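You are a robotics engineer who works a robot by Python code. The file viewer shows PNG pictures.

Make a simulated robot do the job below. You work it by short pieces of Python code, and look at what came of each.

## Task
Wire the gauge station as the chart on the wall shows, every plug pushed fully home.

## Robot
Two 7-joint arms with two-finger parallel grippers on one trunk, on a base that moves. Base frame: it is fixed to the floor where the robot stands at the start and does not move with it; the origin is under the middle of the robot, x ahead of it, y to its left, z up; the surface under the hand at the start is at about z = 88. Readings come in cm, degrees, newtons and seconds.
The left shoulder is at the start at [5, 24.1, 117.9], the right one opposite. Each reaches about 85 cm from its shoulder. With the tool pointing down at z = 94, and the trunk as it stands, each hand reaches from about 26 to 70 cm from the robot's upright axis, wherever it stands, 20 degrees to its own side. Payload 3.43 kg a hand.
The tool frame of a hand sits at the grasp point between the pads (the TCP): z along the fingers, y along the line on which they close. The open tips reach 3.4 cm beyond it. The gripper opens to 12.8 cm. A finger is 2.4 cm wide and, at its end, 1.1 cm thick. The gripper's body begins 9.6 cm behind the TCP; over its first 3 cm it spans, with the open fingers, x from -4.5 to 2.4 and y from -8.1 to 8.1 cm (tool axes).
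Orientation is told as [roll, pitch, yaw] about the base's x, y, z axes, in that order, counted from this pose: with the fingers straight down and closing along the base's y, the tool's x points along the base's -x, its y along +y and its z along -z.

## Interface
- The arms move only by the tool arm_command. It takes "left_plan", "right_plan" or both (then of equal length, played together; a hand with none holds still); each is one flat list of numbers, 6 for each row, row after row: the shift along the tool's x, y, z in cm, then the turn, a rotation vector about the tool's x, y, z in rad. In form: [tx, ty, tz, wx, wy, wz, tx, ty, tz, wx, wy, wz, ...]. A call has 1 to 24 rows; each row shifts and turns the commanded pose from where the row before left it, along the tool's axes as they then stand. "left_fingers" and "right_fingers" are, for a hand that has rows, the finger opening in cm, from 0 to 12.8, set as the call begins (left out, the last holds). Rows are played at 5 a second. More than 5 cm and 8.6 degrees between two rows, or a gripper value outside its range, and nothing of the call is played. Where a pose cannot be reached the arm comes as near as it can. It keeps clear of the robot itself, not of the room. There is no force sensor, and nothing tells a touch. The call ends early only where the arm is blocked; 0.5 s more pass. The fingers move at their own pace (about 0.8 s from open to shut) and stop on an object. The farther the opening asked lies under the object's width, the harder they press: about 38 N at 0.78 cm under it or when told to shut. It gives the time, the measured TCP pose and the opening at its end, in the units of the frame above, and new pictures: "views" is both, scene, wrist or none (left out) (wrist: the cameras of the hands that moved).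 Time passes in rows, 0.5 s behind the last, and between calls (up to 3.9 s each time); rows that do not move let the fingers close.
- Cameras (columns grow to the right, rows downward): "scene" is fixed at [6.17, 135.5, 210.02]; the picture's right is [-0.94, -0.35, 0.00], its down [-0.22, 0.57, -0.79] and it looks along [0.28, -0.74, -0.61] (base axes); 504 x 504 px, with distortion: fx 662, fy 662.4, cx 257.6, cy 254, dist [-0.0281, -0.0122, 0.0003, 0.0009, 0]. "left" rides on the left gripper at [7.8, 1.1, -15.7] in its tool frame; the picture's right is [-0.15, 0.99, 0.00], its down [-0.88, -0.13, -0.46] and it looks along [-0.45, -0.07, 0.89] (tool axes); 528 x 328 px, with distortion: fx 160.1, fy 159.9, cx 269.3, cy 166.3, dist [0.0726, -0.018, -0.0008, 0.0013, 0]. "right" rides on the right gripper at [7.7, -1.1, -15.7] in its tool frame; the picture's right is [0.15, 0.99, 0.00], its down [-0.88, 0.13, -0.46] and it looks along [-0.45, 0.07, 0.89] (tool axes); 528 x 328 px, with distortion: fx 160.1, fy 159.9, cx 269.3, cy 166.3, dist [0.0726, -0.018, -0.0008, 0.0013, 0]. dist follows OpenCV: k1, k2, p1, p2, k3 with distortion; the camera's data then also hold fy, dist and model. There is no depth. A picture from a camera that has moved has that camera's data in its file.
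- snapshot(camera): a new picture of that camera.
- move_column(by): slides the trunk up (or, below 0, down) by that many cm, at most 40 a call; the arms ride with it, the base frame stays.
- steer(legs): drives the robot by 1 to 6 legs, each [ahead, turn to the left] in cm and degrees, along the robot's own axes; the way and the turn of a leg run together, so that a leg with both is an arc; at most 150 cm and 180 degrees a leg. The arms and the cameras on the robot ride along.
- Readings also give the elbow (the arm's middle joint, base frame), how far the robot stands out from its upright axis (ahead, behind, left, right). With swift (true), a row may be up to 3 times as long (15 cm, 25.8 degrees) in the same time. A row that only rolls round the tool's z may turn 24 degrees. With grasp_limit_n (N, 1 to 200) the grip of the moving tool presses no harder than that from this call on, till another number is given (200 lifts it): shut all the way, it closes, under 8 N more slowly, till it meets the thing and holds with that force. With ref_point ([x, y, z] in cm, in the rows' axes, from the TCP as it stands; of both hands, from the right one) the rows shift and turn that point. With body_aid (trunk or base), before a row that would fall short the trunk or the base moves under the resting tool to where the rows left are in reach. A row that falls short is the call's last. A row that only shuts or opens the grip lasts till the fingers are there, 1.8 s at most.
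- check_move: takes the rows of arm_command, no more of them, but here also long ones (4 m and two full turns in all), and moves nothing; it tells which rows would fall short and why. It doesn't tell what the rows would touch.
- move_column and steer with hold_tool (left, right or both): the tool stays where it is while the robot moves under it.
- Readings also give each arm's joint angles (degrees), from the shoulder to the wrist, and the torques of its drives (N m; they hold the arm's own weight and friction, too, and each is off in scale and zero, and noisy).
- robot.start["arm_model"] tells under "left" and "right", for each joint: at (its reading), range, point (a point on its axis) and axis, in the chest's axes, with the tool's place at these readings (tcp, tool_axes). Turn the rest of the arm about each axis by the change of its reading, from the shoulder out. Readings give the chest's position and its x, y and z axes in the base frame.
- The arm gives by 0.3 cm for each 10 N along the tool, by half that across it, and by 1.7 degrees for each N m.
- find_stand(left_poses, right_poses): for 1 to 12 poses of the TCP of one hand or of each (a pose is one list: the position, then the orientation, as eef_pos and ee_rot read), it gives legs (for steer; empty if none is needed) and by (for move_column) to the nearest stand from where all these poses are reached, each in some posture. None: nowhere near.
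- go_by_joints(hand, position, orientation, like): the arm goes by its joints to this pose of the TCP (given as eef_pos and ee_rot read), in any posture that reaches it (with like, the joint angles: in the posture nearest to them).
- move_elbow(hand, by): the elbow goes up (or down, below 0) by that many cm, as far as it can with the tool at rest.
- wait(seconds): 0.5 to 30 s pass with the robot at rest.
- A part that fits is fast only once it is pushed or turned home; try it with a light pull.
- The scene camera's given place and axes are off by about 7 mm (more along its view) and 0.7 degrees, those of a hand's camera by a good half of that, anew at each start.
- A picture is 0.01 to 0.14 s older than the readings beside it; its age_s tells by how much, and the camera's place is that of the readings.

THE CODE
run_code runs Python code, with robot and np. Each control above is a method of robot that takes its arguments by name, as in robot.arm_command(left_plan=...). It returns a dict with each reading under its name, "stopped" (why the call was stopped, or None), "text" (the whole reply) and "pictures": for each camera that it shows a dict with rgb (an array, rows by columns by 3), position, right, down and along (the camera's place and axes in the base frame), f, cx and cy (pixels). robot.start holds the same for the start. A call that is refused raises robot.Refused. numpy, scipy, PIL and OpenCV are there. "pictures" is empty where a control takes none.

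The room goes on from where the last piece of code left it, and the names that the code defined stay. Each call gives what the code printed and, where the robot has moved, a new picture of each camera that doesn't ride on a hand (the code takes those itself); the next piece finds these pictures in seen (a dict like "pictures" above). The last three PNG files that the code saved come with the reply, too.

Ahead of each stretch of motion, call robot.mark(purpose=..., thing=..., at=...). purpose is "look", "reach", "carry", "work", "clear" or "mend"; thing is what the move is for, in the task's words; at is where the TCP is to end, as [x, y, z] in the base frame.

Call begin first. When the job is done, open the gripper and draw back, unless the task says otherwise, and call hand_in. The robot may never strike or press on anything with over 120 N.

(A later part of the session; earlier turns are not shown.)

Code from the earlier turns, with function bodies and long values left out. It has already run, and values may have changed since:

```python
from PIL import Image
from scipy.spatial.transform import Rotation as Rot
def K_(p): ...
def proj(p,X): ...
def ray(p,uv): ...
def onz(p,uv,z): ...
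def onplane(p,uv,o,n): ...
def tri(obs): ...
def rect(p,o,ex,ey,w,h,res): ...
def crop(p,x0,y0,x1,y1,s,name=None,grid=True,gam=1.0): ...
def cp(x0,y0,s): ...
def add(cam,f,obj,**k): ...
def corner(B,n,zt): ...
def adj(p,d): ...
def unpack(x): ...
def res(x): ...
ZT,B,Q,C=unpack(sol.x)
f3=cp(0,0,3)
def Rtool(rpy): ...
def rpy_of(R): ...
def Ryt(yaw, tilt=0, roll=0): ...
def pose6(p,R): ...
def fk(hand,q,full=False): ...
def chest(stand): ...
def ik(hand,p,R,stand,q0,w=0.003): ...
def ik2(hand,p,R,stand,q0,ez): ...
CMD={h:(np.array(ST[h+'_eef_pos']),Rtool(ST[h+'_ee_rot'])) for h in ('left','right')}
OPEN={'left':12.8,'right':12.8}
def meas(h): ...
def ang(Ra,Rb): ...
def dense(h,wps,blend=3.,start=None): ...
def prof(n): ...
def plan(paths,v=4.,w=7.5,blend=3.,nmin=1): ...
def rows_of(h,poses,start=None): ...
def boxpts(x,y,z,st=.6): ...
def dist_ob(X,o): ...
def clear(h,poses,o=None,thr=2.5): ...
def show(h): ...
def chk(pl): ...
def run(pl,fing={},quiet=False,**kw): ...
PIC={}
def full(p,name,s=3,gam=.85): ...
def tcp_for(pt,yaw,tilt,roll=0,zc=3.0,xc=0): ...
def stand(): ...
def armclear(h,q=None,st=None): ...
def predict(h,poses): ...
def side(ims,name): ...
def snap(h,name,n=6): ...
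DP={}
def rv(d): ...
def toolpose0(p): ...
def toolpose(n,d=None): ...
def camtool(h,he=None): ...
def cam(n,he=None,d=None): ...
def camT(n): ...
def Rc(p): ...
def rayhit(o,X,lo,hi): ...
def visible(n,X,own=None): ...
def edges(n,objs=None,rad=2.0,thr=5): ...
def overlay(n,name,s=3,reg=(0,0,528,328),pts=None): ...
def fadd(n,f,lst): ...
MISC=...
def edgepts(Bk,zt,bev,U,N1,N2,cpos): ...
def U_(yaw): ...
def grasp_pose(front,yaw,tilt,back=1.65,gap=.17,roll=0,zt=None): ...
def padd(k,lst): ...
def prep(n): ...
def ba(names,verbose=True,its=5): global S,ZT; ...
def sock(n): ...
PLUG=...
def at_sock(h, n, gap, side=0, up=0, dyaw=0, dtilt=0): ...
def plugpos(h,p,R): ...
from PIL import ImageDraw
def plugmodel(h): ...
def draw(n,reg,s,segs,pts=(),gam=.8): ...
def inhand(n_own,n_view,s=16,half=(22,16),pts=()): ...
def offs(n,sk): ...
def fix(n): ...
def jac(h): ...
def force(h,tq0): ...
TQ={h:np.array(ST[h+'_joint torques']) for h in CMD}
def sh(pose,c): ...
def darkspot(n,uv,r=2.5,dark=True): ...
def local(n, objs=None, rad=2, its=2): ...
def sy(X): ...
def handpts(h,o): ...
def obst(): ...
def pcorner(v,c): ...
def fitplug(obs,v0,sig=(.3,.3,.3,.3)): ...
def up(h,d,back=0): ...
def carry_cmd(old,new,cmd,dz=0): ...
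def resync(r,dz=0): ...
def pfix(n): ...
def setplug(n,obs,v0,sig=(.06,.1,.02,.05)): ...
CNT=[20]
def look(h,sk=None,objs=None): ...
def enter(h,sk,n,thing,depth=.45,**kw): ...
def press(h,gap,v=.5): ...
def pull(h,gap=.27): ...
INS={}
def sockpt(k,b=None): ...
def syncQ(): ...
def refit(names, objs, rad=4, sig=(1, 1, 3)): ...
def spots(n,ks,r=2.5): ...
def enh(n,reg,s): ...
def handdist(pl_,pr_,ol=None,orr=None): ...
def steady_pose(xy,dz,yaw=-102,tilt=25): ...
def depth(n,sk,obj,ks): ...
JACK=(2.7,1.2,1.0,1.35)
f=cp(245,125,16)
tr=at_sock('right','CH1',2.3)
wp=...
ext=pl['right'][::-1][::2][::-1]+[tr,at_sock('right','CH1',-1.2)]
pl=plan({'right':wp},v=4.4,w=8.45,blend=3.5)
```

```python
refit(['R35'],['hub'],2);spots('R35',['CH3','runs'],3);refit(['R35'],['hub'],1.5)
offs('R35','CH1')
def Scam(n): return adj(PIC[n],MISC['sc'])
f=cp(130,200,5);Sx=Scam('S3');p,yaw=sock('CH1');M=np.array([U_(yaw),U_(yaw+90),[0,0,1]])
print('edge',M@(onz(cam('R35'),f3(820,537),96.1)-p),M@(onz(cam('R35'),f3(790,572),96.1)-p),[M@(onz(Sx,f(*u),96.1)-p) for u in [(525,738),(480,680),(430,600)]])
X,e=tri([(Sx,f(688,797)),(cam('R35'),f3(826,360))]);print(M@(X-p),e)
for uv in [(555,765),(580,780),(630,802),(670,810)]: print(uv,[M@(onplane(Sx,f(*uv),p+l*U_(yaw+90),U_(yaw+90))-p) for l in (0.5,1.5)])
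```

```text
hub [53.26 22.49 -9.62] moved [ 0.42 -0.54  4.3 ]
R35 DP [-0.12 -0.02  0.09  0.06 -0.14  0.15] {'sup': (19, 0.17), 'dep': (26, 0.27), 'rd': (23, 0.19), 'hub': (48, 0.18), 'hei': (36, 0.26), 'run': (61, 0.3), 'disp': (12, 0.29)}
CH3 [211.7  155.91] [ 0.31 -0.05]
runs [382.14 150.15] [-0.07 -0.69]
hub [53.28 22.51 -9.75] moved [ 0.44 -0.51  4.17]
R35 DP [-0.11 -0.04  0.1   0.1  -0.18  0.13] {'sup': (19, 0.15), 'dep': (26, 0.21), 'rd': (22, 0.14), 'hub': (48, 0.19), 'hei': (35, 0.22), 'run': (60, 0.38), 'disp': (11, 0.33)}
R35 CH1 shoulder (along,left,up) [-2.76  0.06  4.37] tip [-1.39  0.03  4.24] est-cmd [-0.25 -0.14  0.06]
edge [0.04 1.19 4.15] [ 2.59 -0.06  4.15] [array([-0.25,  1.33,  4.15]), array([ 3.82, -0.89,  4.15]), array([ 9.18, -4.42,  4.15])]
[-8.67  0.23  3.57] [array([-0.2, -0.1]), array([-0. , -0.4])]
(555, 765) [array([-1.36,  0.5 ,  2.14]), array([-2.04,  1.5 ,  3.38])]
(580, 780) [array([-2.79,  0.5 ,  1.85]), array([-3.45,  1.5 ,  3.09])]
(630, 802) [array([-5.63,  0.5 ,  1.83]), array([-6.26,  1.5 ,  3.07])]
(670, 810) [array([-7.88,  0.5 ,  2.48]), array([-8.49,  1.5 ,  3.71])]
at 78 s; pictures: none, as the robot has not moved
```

```python
print([np.round(proj(Sx,corner(B['hub'],c,ZT))[0]-f(*uv),1) for c,uv in dict(FLT=(494,765),BLT=(279,667),FLb=(497,876),BRT=(556,396)).items()])
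c_=fix('R35')*[.6,.6,.6]
def fpose(al,le,up_,dyaw,tilt):
    R=Ryt(yaw+dyaw,tilt);return p+al*U_(yaw)+le*U_(yaw+90)+[0,0,up_]-R@[0,0,3.4]+c_,R
tr=sh(at_sock('right','CH1',1.95),c_)
wp=[fpose(-4.3,-1.8,4.0,-30,2),fpose(-4.1,-1.8,0.1,-30,2),sh(at_sock('right','CH1',1.95,side=.5,dtilt=-3),c_),tr]
pl=plan({'right':wp},v=1.6,w=7,blend=.8);chk(pl)
robot.mark(purpose='carry',thing='green plug to HUB CH 1',at=list(map(float,tr[0])))
run(pl)
n,_,_=look('right','CH1')
crop(PIC[n],200,100,340,215,10,'a36.png');crop(snap('scene','S4',6),190,300,300,390,12,'b36.png')
```

```text
[array([1. , 0.1]), array([0.6, 0.6]), array([1.7, 0.2]), array([-1.1, -0.1])]
rows 13
every row is in reach
right {('finger', 'hub'): (2.07, 7)}
right [50.6  32.35 95.21] [  0.1 -12.3  -9.4] err [-0.18  0.01 -0.05] [ 0.07 -0.2   0.37] open 1.15 q [103.0, -13.0, -112.1, 56.1, -77.0, 80.1, -74.8] elb [45.67, 3.66, 124.02] chest z 118.18
R30 DP [-0.16 -0.03  0.05 -0.03  0.01  0.14] {'sup': (8, 0.13), 'dep': (2, 0.29), 'rd': (18, 0.1), 'hub': (37, 0.39), 'hei': (25, 0.48), 'run': (50, 0.3)}
R30 CH1 shoulder (along,left,up) [-2.1  -0.    0.03] tip [-0.72  0.01  0.03] est-cmd [-0.3  -0.09  0.06]
at 81 s; pictures: scene, a36.png, b36.png
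```

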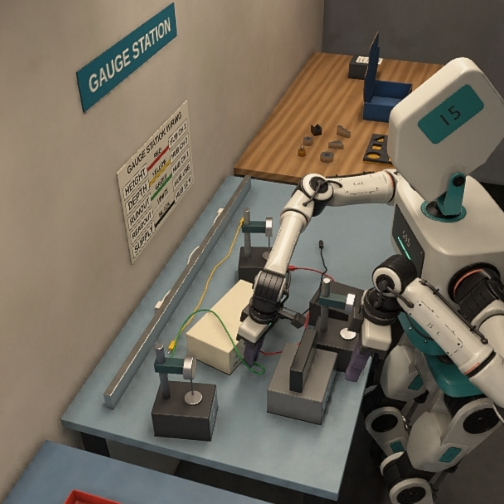

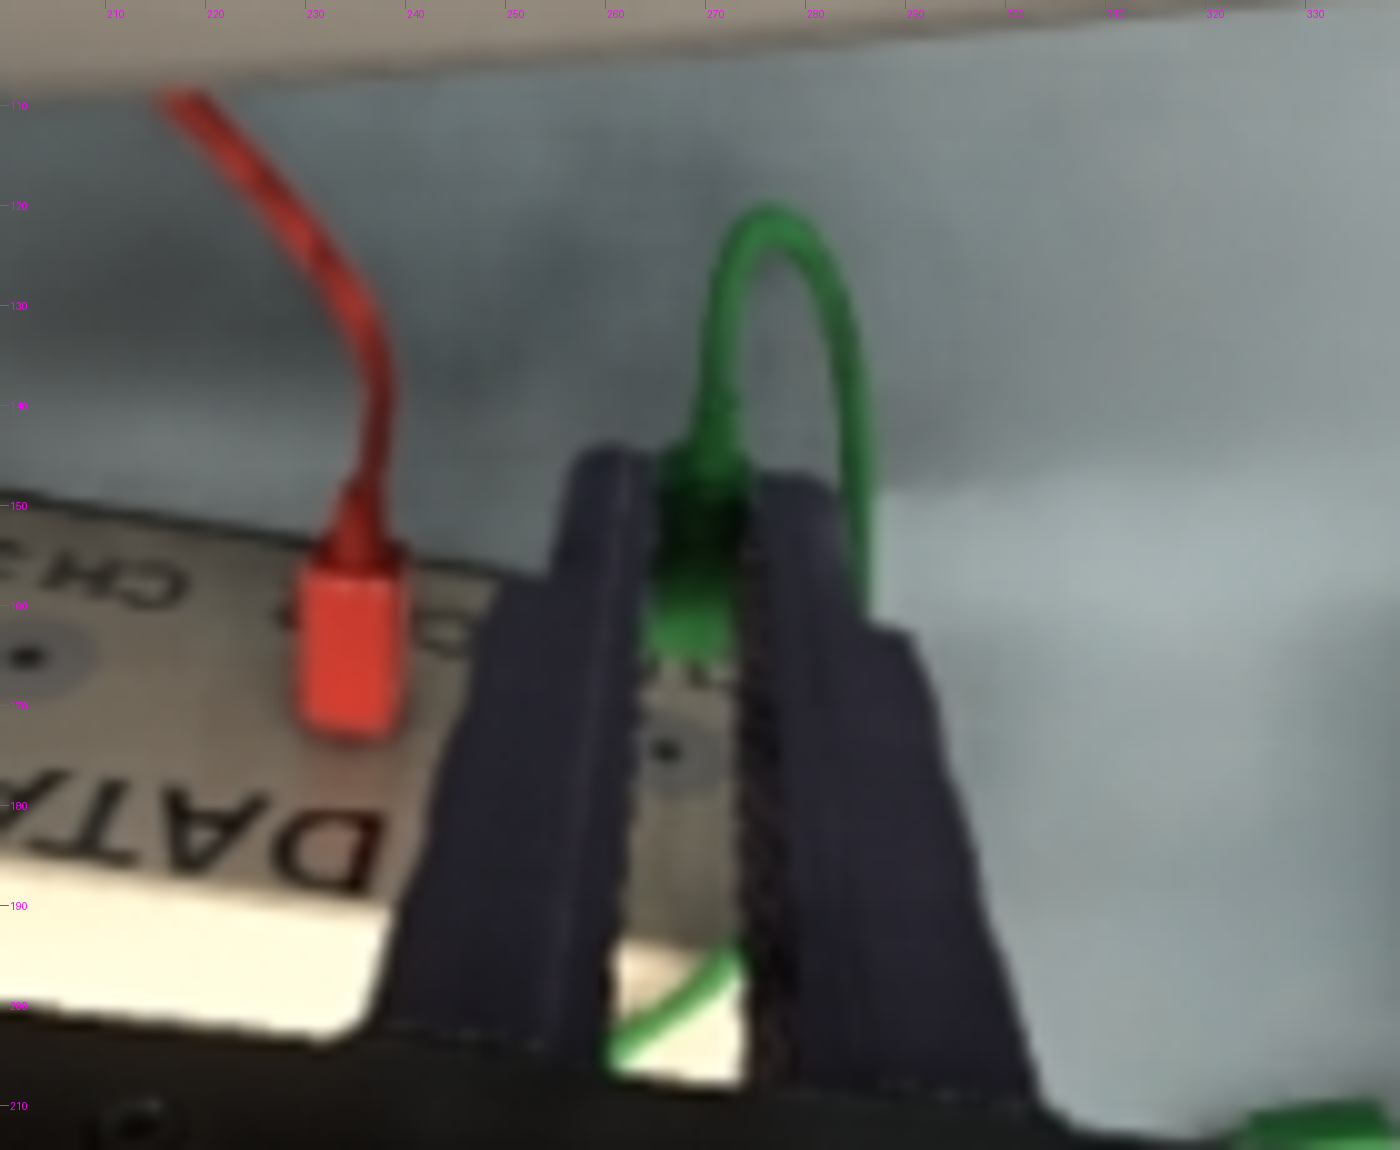

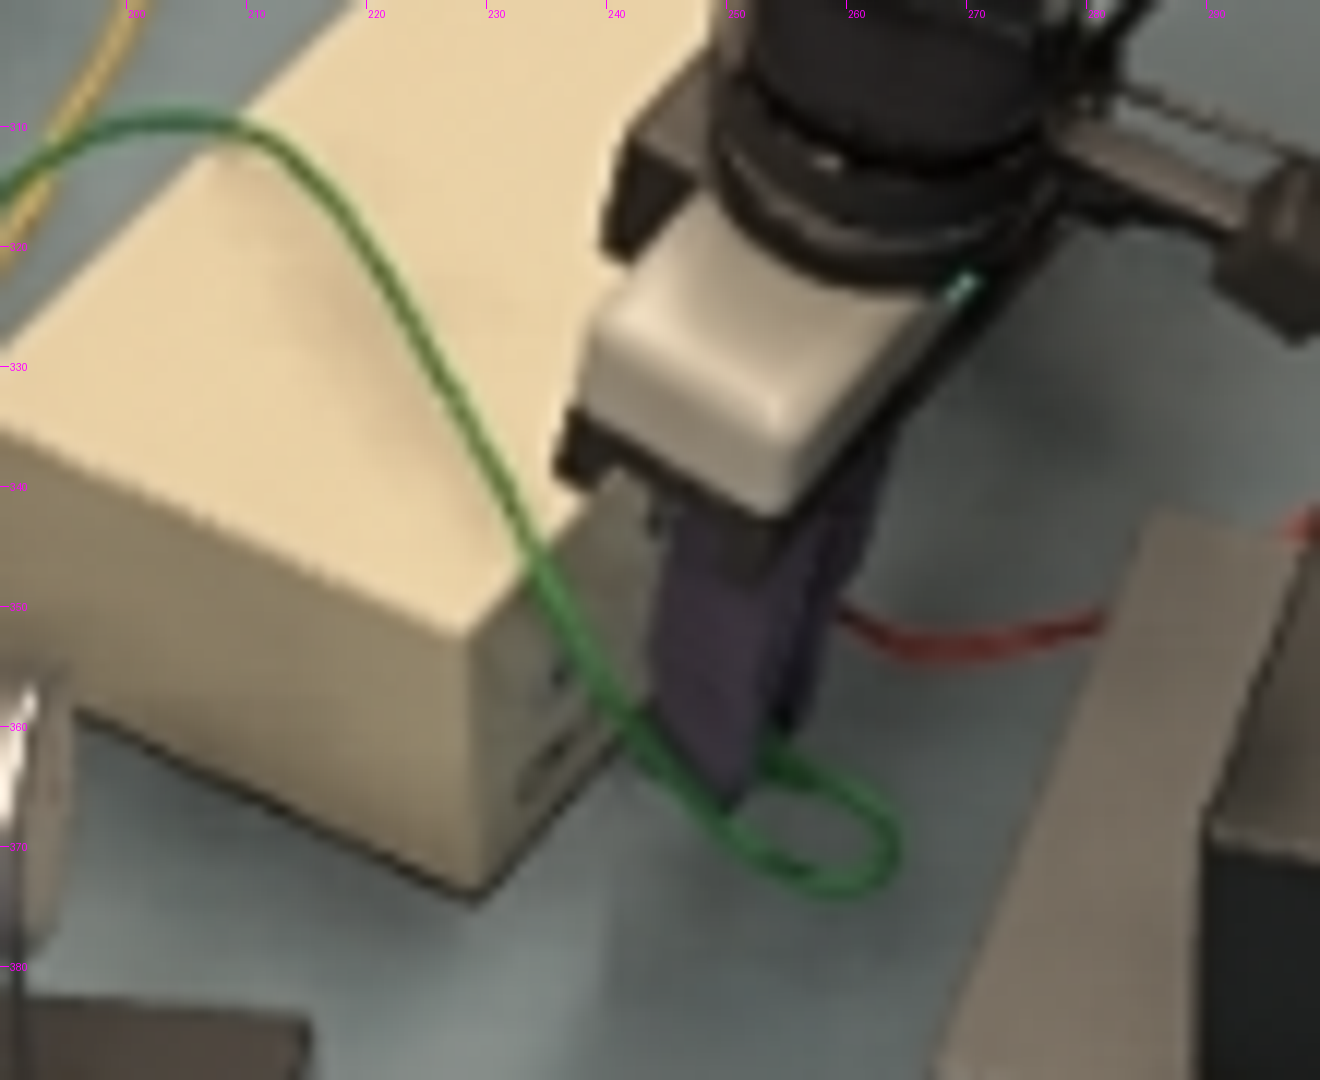

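```python
CNT[0]=100
spots(n,['CH1','CH3'],2.5);refit([n],['hub'],1.5);offs(n,'CH1')
ims=[inhand(n,n,half=(16,25),pts=[Q['CH1']])]
n,F,t_=enter('right','CH1',n,'green plug into HUB CH 1',depth=.55)
ims.append(inhand(n,n,half=(16,25),pts=[Q['CH1']]))
if F<8 and t_[0]>.25:
    n,F,s_=press('right',-.85);s_=depth(n,'CH1','hub',['CH3']);ims.append(inhand(n,n,half=(16,25),pts=[Q['CH1']]))
side(ims,'a37.png');crop(snap('scene','S5',6),190,300,300,390,12,'b37.png')
```

```text
CH1 [265.52 173.78] [0.62 0.89]
CH3 [201.83 165.05] [0.35 0.18]
hub [ 53.33  22.56 -10.19] moved [ 0.49 -0.47  3.73]
R30 DP [-0.19 -0.04  0.07 -0.04 -0.01  0.18] {'sup': (10, 0.44), 'dep': (2, 0.67), 'rd': (20, 0.28), 'hub': (36, 0.4), 'hei': (22, 0.39), 'run': (63, 0.26), 'disp': (7, 0.18)}
R30 CH1 shoulder (along,left,up) [-2.24 -0.09  0.04] tip [-0.86 -0.06  0.04] est-cmd [-0.32 -0.1   0.08]
right [51.55 32.19 95.1 ] [ -0.  -11.6  -9.8] err [-0.64 -0.   -0.12] [0.09 0.51 0.39] open 1.15 q [102.3, -12.6, -112.1, 54.1, -76.8, 80.3, -76.6] elb [45.8, 3.39, 124.02] chest z 118.09
force [ 5.36 -1.87  0.09] 5.6106622727696625
R101 DP [-0.15 -0.    0.1  -0.05 -0.01  0.08] {'sup': (9, 0.25), 'dep': (13, 0.19), 'rd': (18, 0.1), 'hub': (49, 0.44), 'hei': (19, 0.54), 'run': (63, 0.17)}
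R101 CH1 shoulder (along,left,up) [-1.3   0.05 -0.07] tip [ 0.07  0.06 -0.08] est-cmd [-0.8  -0.05  0.01]
at 83 s; pictures: scene, a37.png, b37.png
```

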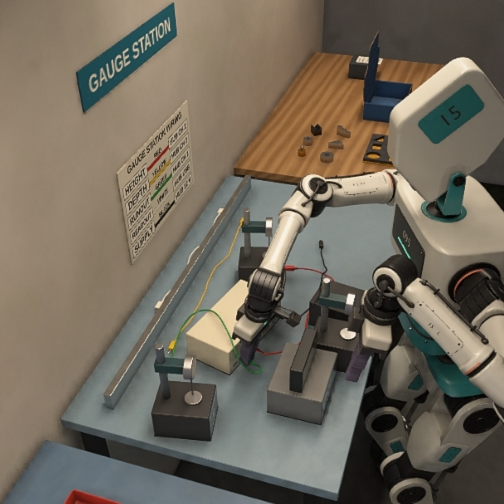

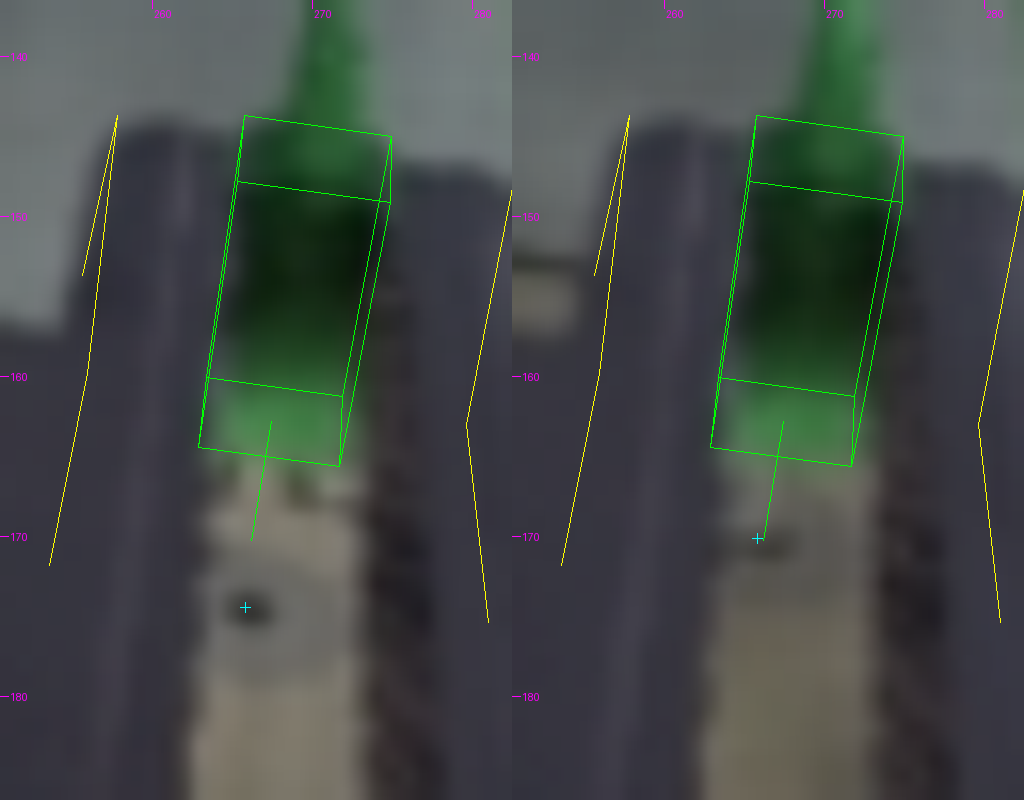

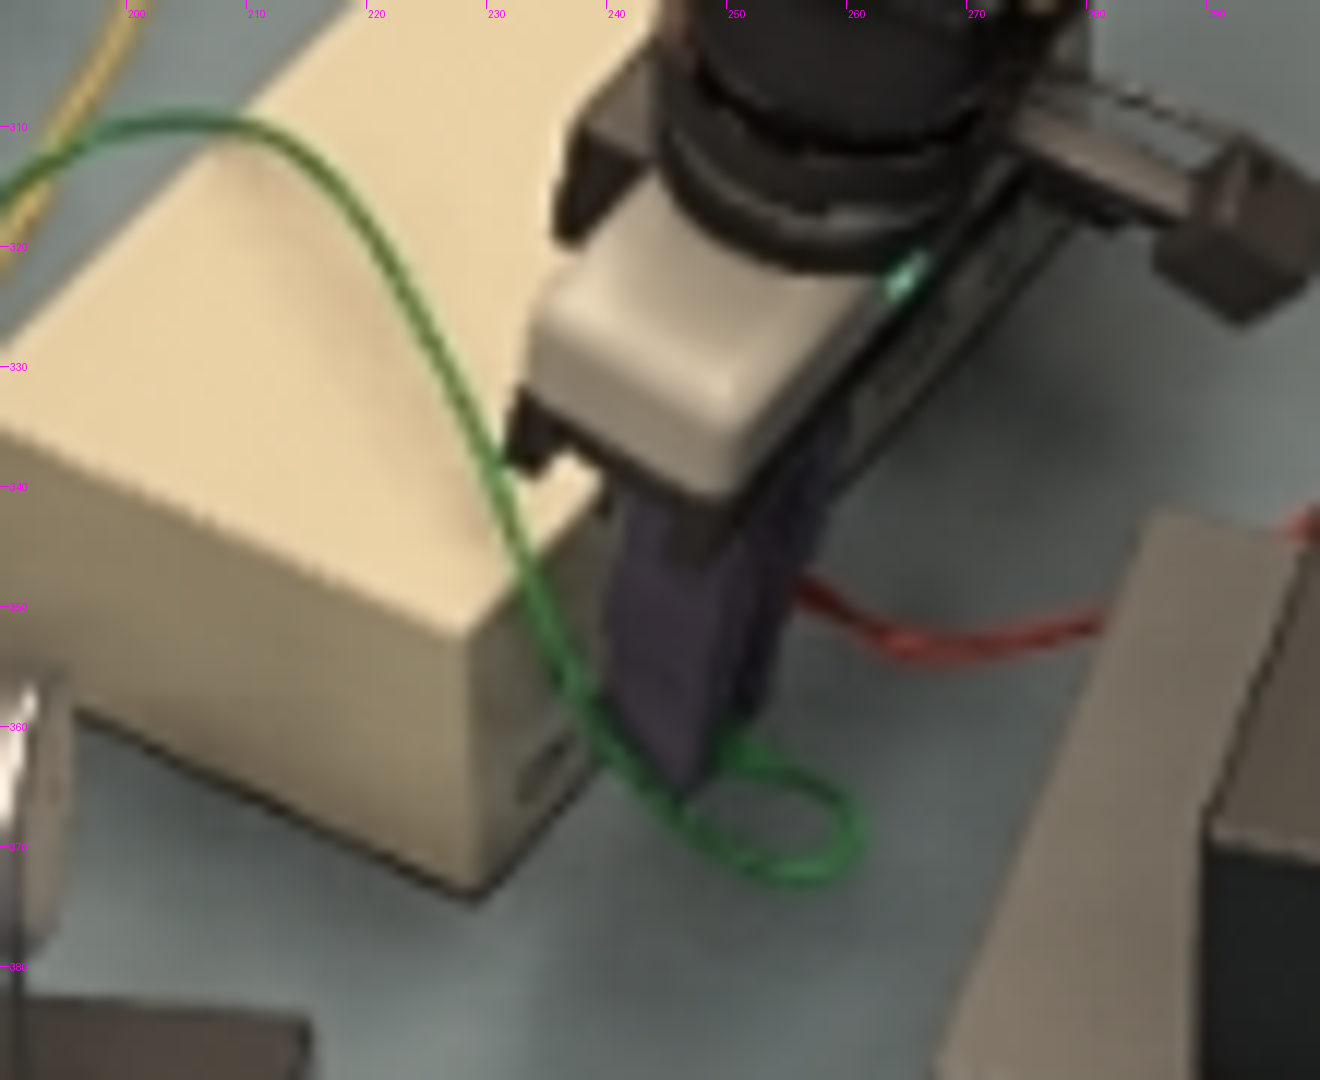

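```python
sk,c_,kw,thing=INS['right'];c_=c_+[0,0,.24]-.03*U_(80);INS['right']=(sk,c_,kw,thing)
robot.mark(purpose='mend',thing=thing,at=list(map(float,sh(at_sock('right',sk,0),c_)[0])))
pl={'right':[sh(at_sock('right',sk,g_),c_-[0,0,dz]) for g_,dz in ((1.3,.2),(1.5,.05),(1.4,0),(1.1,0),(.8,0))]}
run(pl);F=force('right',TQ['right']);print(F)
n,s_,t_=look('right','CH1');ims=[inhand(n,n,half=(16,25),pts=[Q['CH1']])]
if t_[0]>.28:
    robot.mark(purpose='work',thing=thing,at=list(map(float,sh(at_sock('right',sk,0),c_)[0])))
    n,F,s_=press('right',-.85);s_=depth(n,'CH1','hub',['CH3']);ims.append(inhand(n,n,half=(16,25),pts=[Q['CH1']]))
side(ims,'a38.png');crop(snap('scene','S5',6),190,300,300,390,12,'b38.png')
```

```text
right [51.86 32.13 95.3 ] [  0.1 -11.6  -9.7] err [-0.35 -0.03 -0.16] [0.19 0.49 0.51] open 1.15 q [102.5, -12.3, -112.0, 54.4, -76.9, 80.2, -76.8] elb [45.97, 3.18, 124.04] chest z 118.09
[ 2.83 -2.07  1.94]
R102 DP [-0.14 -0.06  0.05 -0.04 -0.05  0.11] {'sup': (8, 0.26), 'dep': (9, 0.2), 'rd': (20, 0.13), 'hub': (50, 0.53), 'hei': (16, 0.63), 'run': (65, 0.29)}
R102 CH1 shoulder (along,left,up) [-1.05  0.05  0.05] tip [0.33 0.06 0.04] est-cmd [-0.57 -0.03 -0.11]
right [52.94 32.12 95.2 ] [  0.3 -11.   -9.6] err [-0.9   0.26 -0.26] [0.48 1.05 0.65] open 1.15 q [101.9, -11.6, -111.8, 52.6, -76.7, 80.2, -79.2] elb [46.1, 3.27, 123.48] chest z 118.28
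force [ 8.79 -4.67  1.98] 9.481183158643821
R103 DP [-0.03 -0.06  0.11  0.09  0.01 -0.07] {'sup': (2, 0.74), 'dep': (1, 1.38), 'rd': (22, 0.42), 'hub': (25, 0.87), 'hei': (5, 0.62), 'run': (42, 0.58)}
R103 CH1 shoulder (along,left,up) [0.16 0.18 0.07] tip [1.54 0.19 0.05] est-cmd [-1.01  0.1  -0.09]
hub moved [ 0.85 -0.41  2.84]
R103 CH1 shoulder (along,left,up) [-0.31  0.02  0.12] tip [1.07 0.06 0.09] est-cmd [-1.    0.06 -0.05]
at 85 s; pictures: scene, a38.png, b38.png
```

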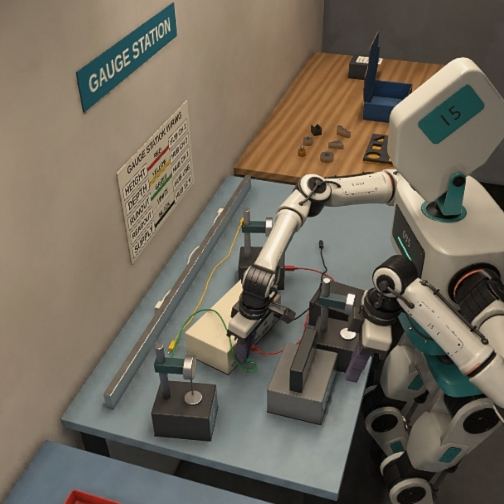

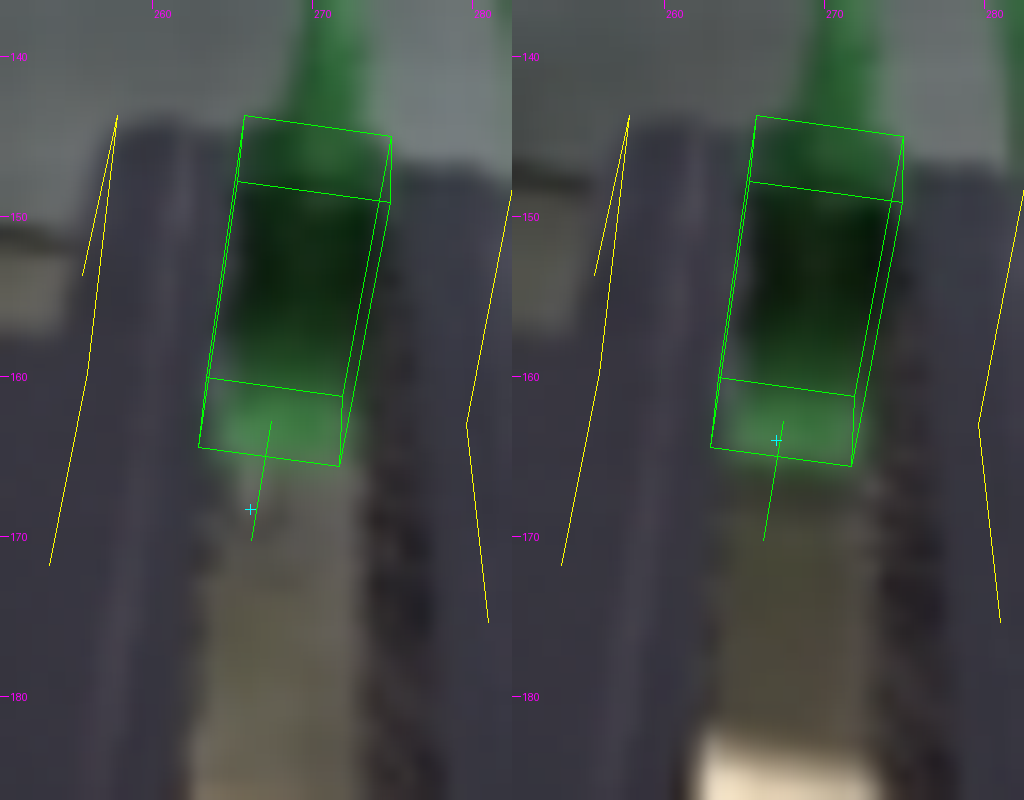

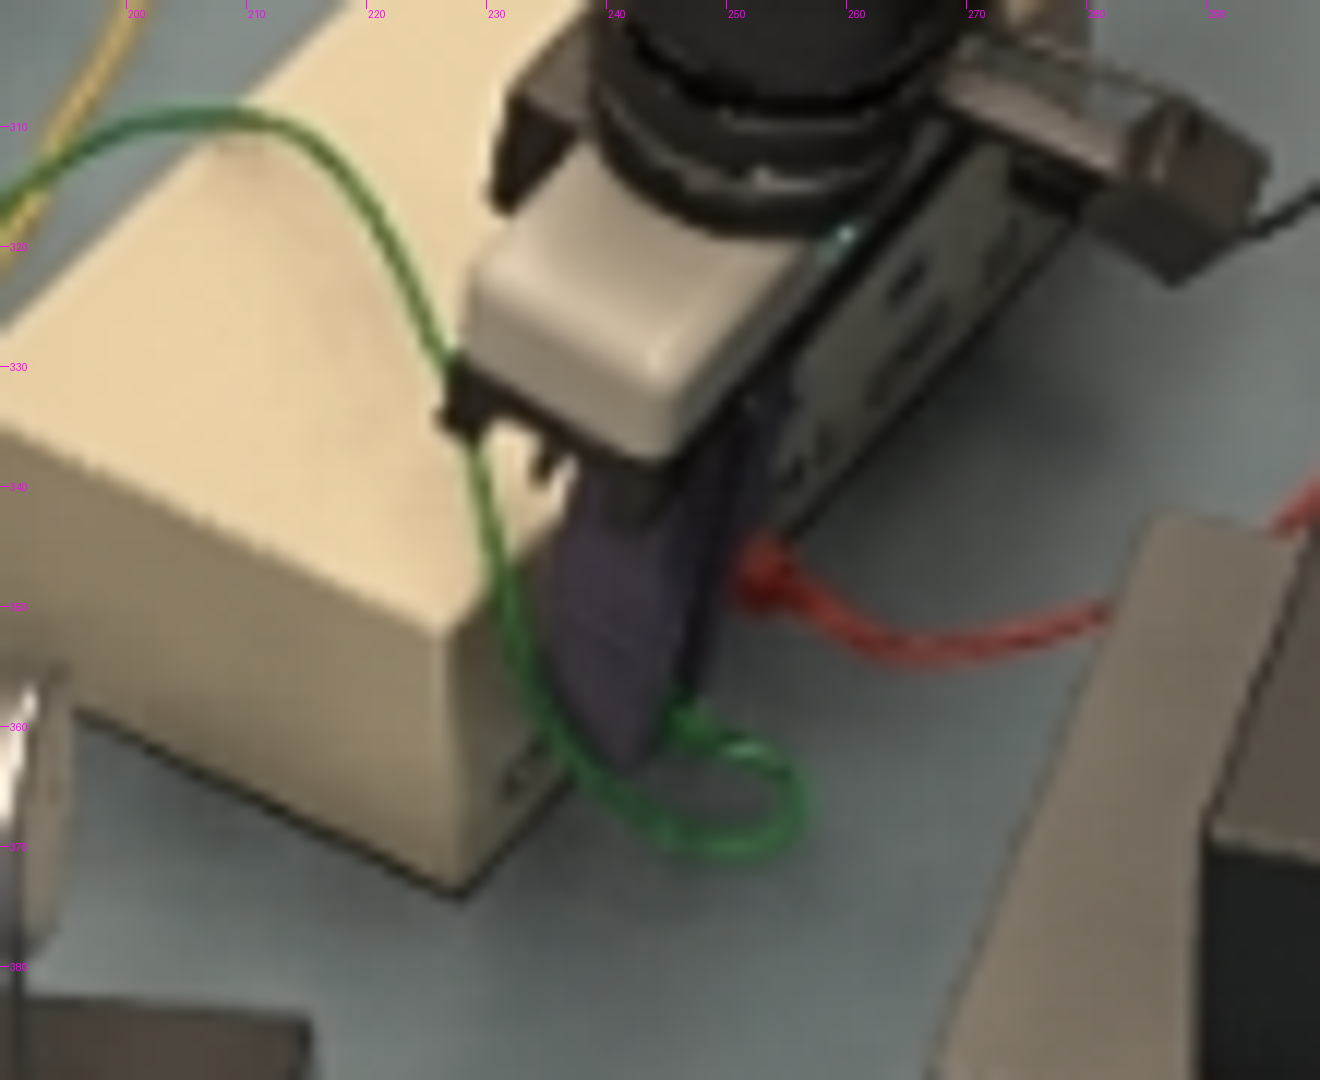

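```python
sk,c_,kw,thing=INS['right'];INS['right']=(sk,c_-[0,0,.3],dict(dtilt=.7),thing)
n,F,s_=press('right',-.95,.35);s_=depth(n,'CH1','hub',['CH3']);ims=[inhand(n,n,half=(16,25),pts=[Q['CH1']])]
side(ims+[enh(m,(256,140,282,180),20) for m in ('R103',n)],'a39.png');crop(snap('scene','S6',6),190,300,300,390,12,'b39.png')
```

```text
right [53.3  32.21 95.26] [  0.3 -11.7 -10.8] err [-1.1   0.3   0.13] [0.5  1.04 0.35] open 1.15 q [101.6, -12.1, -112.2, 51.5, -77.0, 80.4, -78.6] elb [45.84, 3.32, 123.82] chest z 118.22
force [11.54 -5.31 -2.59] 12.345237004955123
R104 DP [-0.11 -0.08  0.05 -0.28 -0.01  0.2 ] {'sup': (4, 0.24), 'rd': (19, 0.39), 'hub': (48, 0.48), 'hei': (7, 1.19), 'run': (65, 0.23)}
R104 CH1 shoulder (along,left,up) [0.01 0.04 0.03] tip [1.39 0.05 0.02] est-cmd [-1.26 -0.04  0.17]
hub moved [ 0.66 -0.27  2.55]
R104 CH1 shoulder (along,left,up) [ 0.13 -0.05 -0.  ] tip [ 1.51 -0.03 -0.02] est-cmd [-1.31 -0.03  0.13]
at 86 s; pictures: scene, a39.png, b39.png
```

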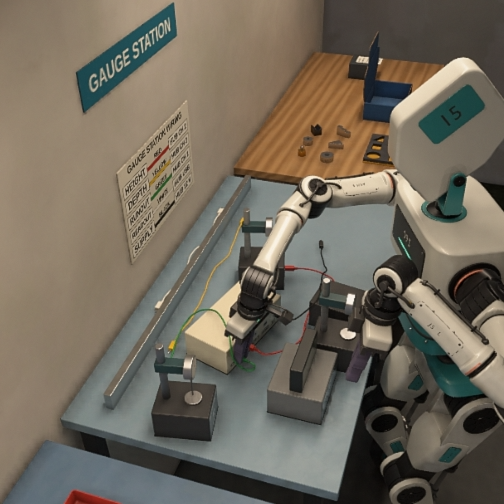

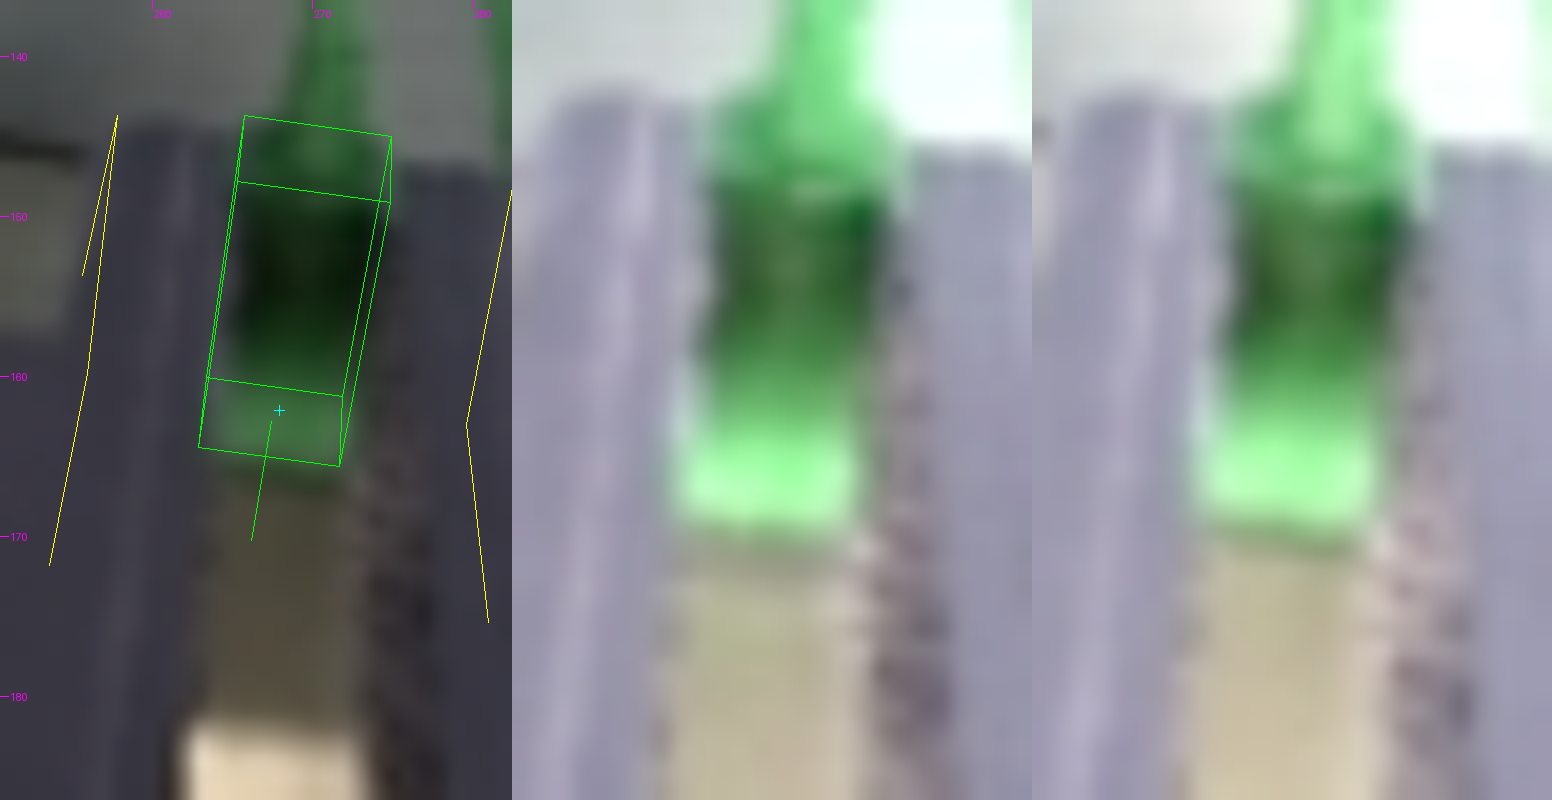

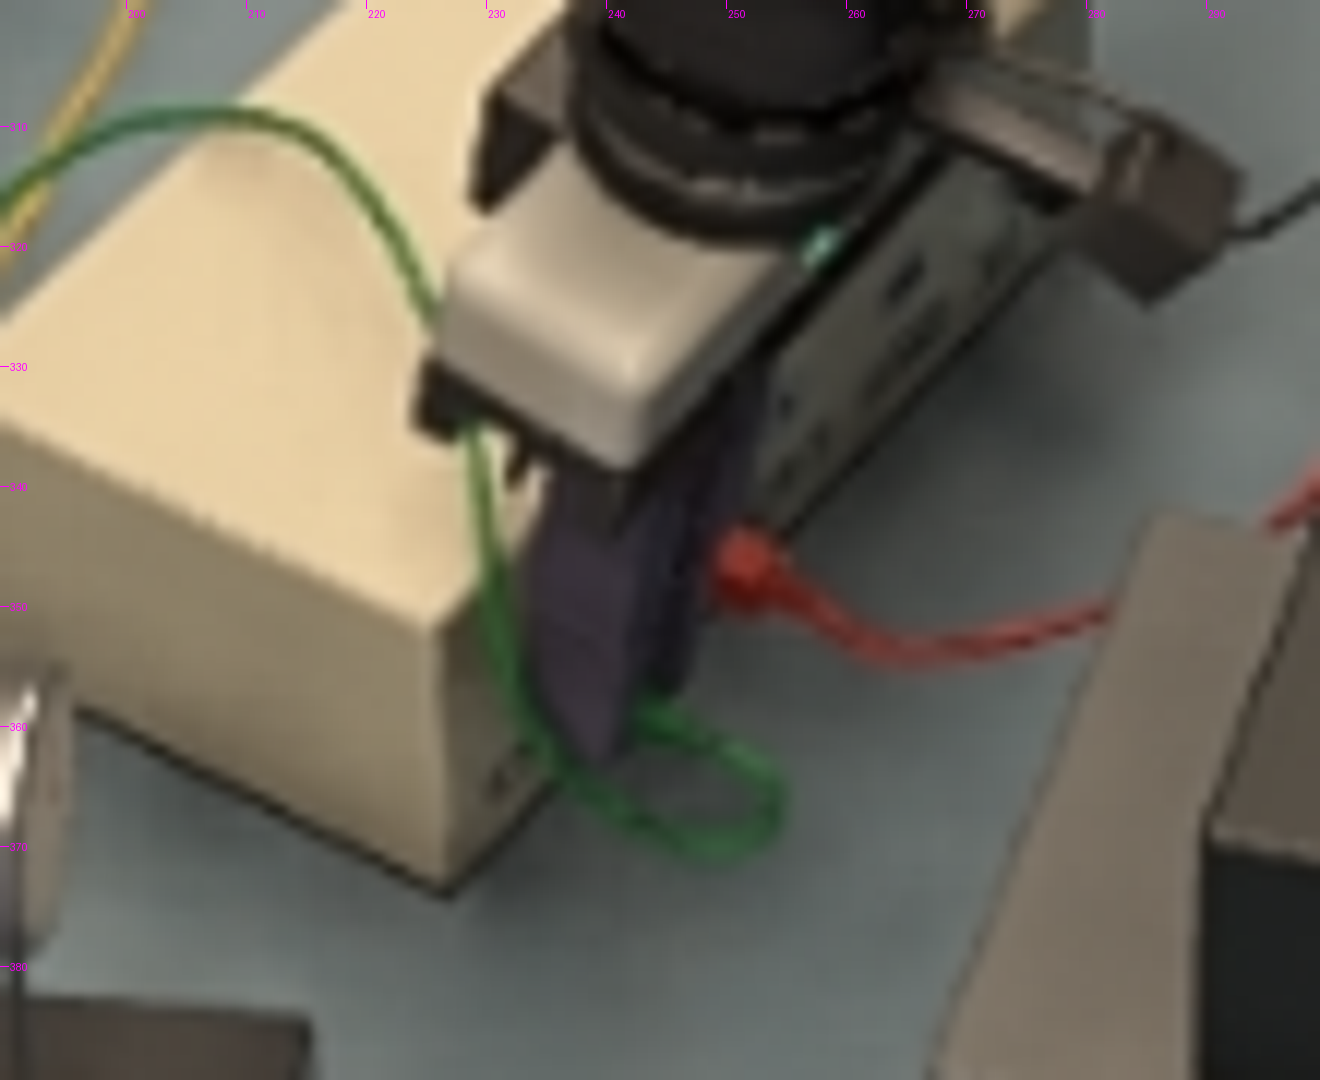

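```python
snap('right','R104b',24);DP['R104b']=DP['R104']
def hubview(n,z,le0=-3,le1=13,al0=-5,al1=2,res=70,obj='hub',gam=.7):
    b=B[obj];o=np.array([b[0],b[1],z])+al1*U_(b[2])+le1*U_(b[2]+90)
    a=rect(cam(n),o,-U_(b[2]+90),-U_(b[2]),le1-le0,al1-al0,res);a=(255*np.clip(a/np.percentile(a,90),0,1)**gam).astype(np.uint8)
    im=Image.fromarray(a);d=ImageDraw.Draw(im)
    for al in (0,-2.7):
        y=(al1-al)*res
        for x in range(0,im.width,24): d.line([x,y,x+6,y],fill=(0,255,255))
    return im
im=hubview('R104b',92.45);im.save('a40.png')
crop(PIC['R104b'],185,125,300,200,12,'b40.png',gam=.7)
```

```text
at 86 s; pictures: a40.png, b40.png
```

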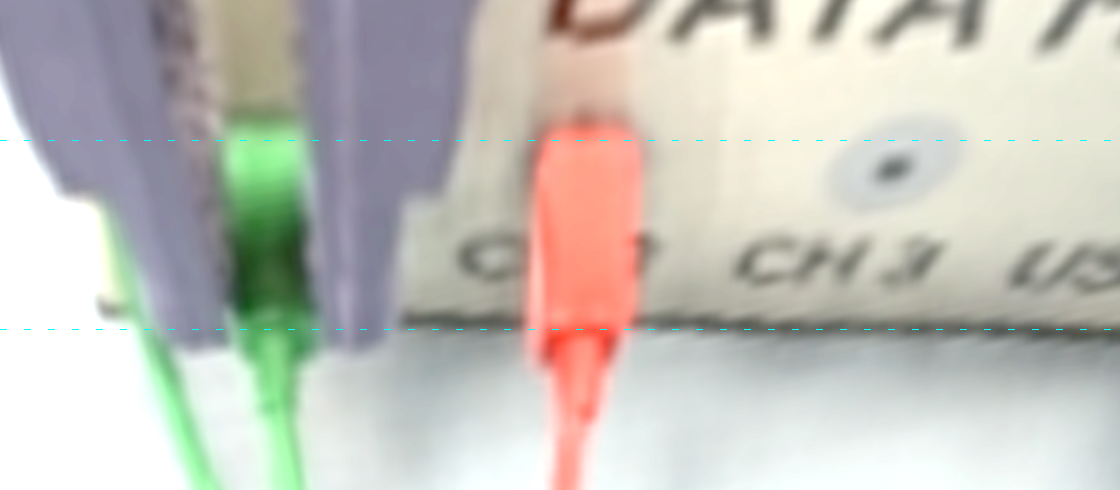

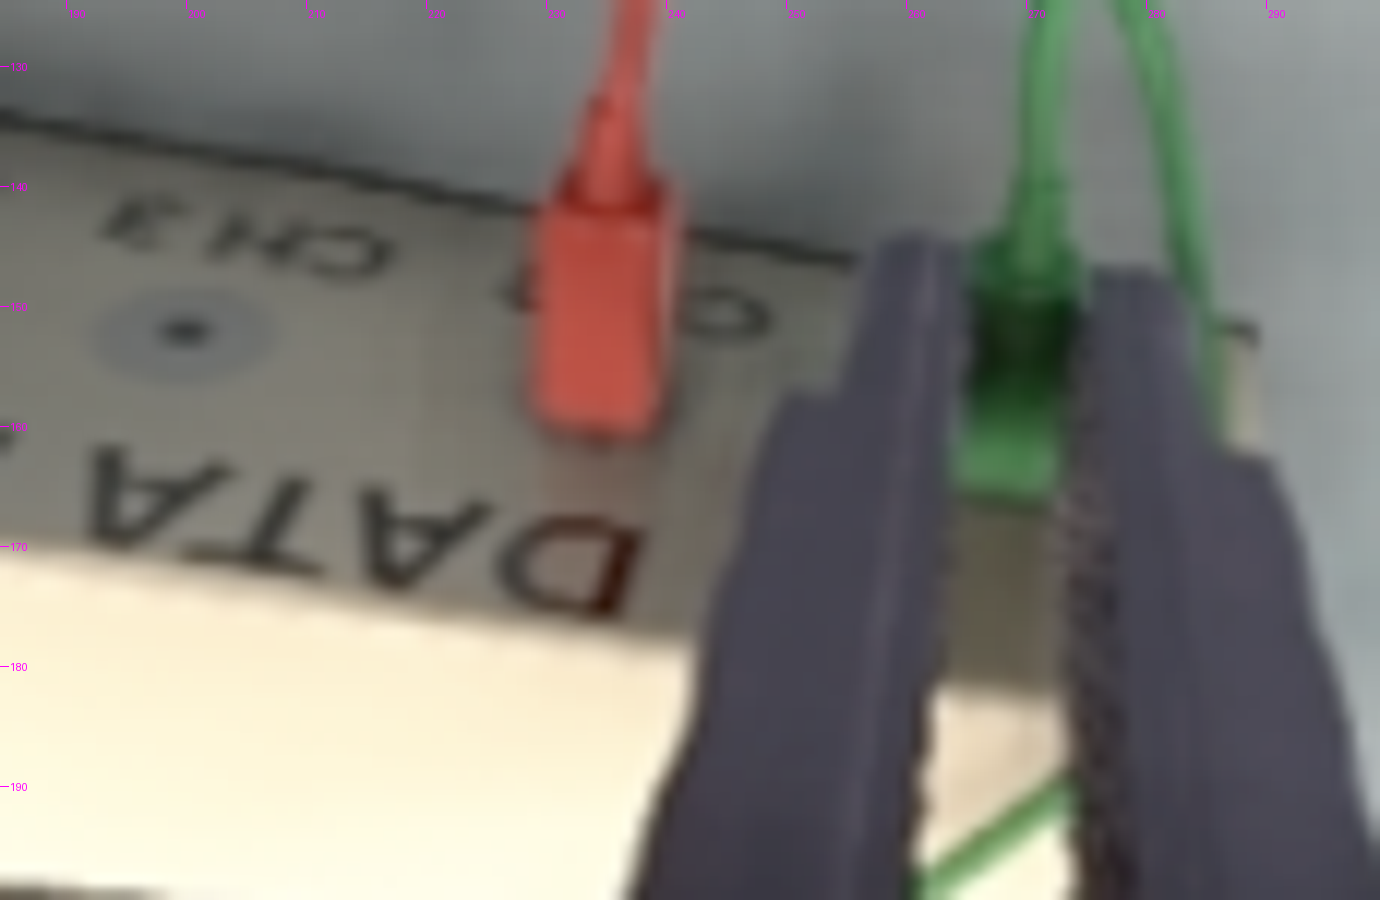

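```python
def rel(h,sk,along,left=0,up_=0,dtilt=0):
    p,R=CMD[h];yaw=sock(sk)[1];F=p+R@PLUG[h]['F'];R2=Rot.from_rotvec(-np.radians(dtilt)*U_(yaw+90)).as_matrix()@R
    return F+along*U_(yaw)+left*U_(yaw+90)+[0,0,up_]-R2@PLUG[h]['F'],R2
def lightpull(h,sk,along,thing,**k):
    t=rel(h,sk,along,**k);robot.mark(purpose='work',thing='light pull: '+thing,at=list(map(float,t[0])))
    run(plan({h:[t]},v=.6,nmin=3));F=force(h,TQ[h]);print('force',F,F@U_(sock(sk)[1]))
    CNT[0]+=1;n=h[0].upper()+str(CNT[0]);snap(h,n,16);return n
n=lightpull('right','CH1',-1.22,'green plug in HUB CH 1',up_=.08,dtilt=-.7)
refit([n],['hub'],4);spots(n,['CH3'],2.5);refit([n],['hub'],1.5);offs(n,'CH1')
hubview(n,92.45).save('a41.png');overlay(n,'b41.png')
```

```text
right [53.25 32.23 95.22] [  0.1 -12.6 -10.9] err [ 0.01  0.09 -0.02] [ 0.   -0.49  0.21] open 1.15 q [101.8, -12.5, -112.4, 51.9, -77.6, 80.6, -77.6] elb [45.46, 3.39, 123.15] chest z 118.09
force [-4.36 -3.69 -0.14] -3.54979858371023
hub [ 53.57  22.53 -11.14] moved [ 0.73 -0.5   2.78]
R105 DP [-0.16 -0.08  0.15 -0.04  0.05  0.12] {'sup': (4, 0.09), 'rd': (21, 0.14), 'hub': (54, 0.43), 'hei': (19, 0.57), 'run': (72, 0.29)}
CH3 [198.55 152.47] [ 1.31 -0.09]
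hub [ 53.53  22.74 -11.36] moved [ 0.69 -0.29  2.56]
R105 DP [-0.15 -0.08  0.1   0.09  0.07  0.12] {'sup': (4, 0.9), 'rd': (22, 0.16), 'hub': (52, 0.42), 'hei': (14, 0.62), 'run': (72, 0.24)}
R105 CH1 shoulder (along,left,up) [ 0.1  -0.01  0.  ] tip [1.48 0.01 0.01] est-cmd [-0.08 -0.01  0.06]
at 87 s; pictures: scene, a41.png, b41.png
```

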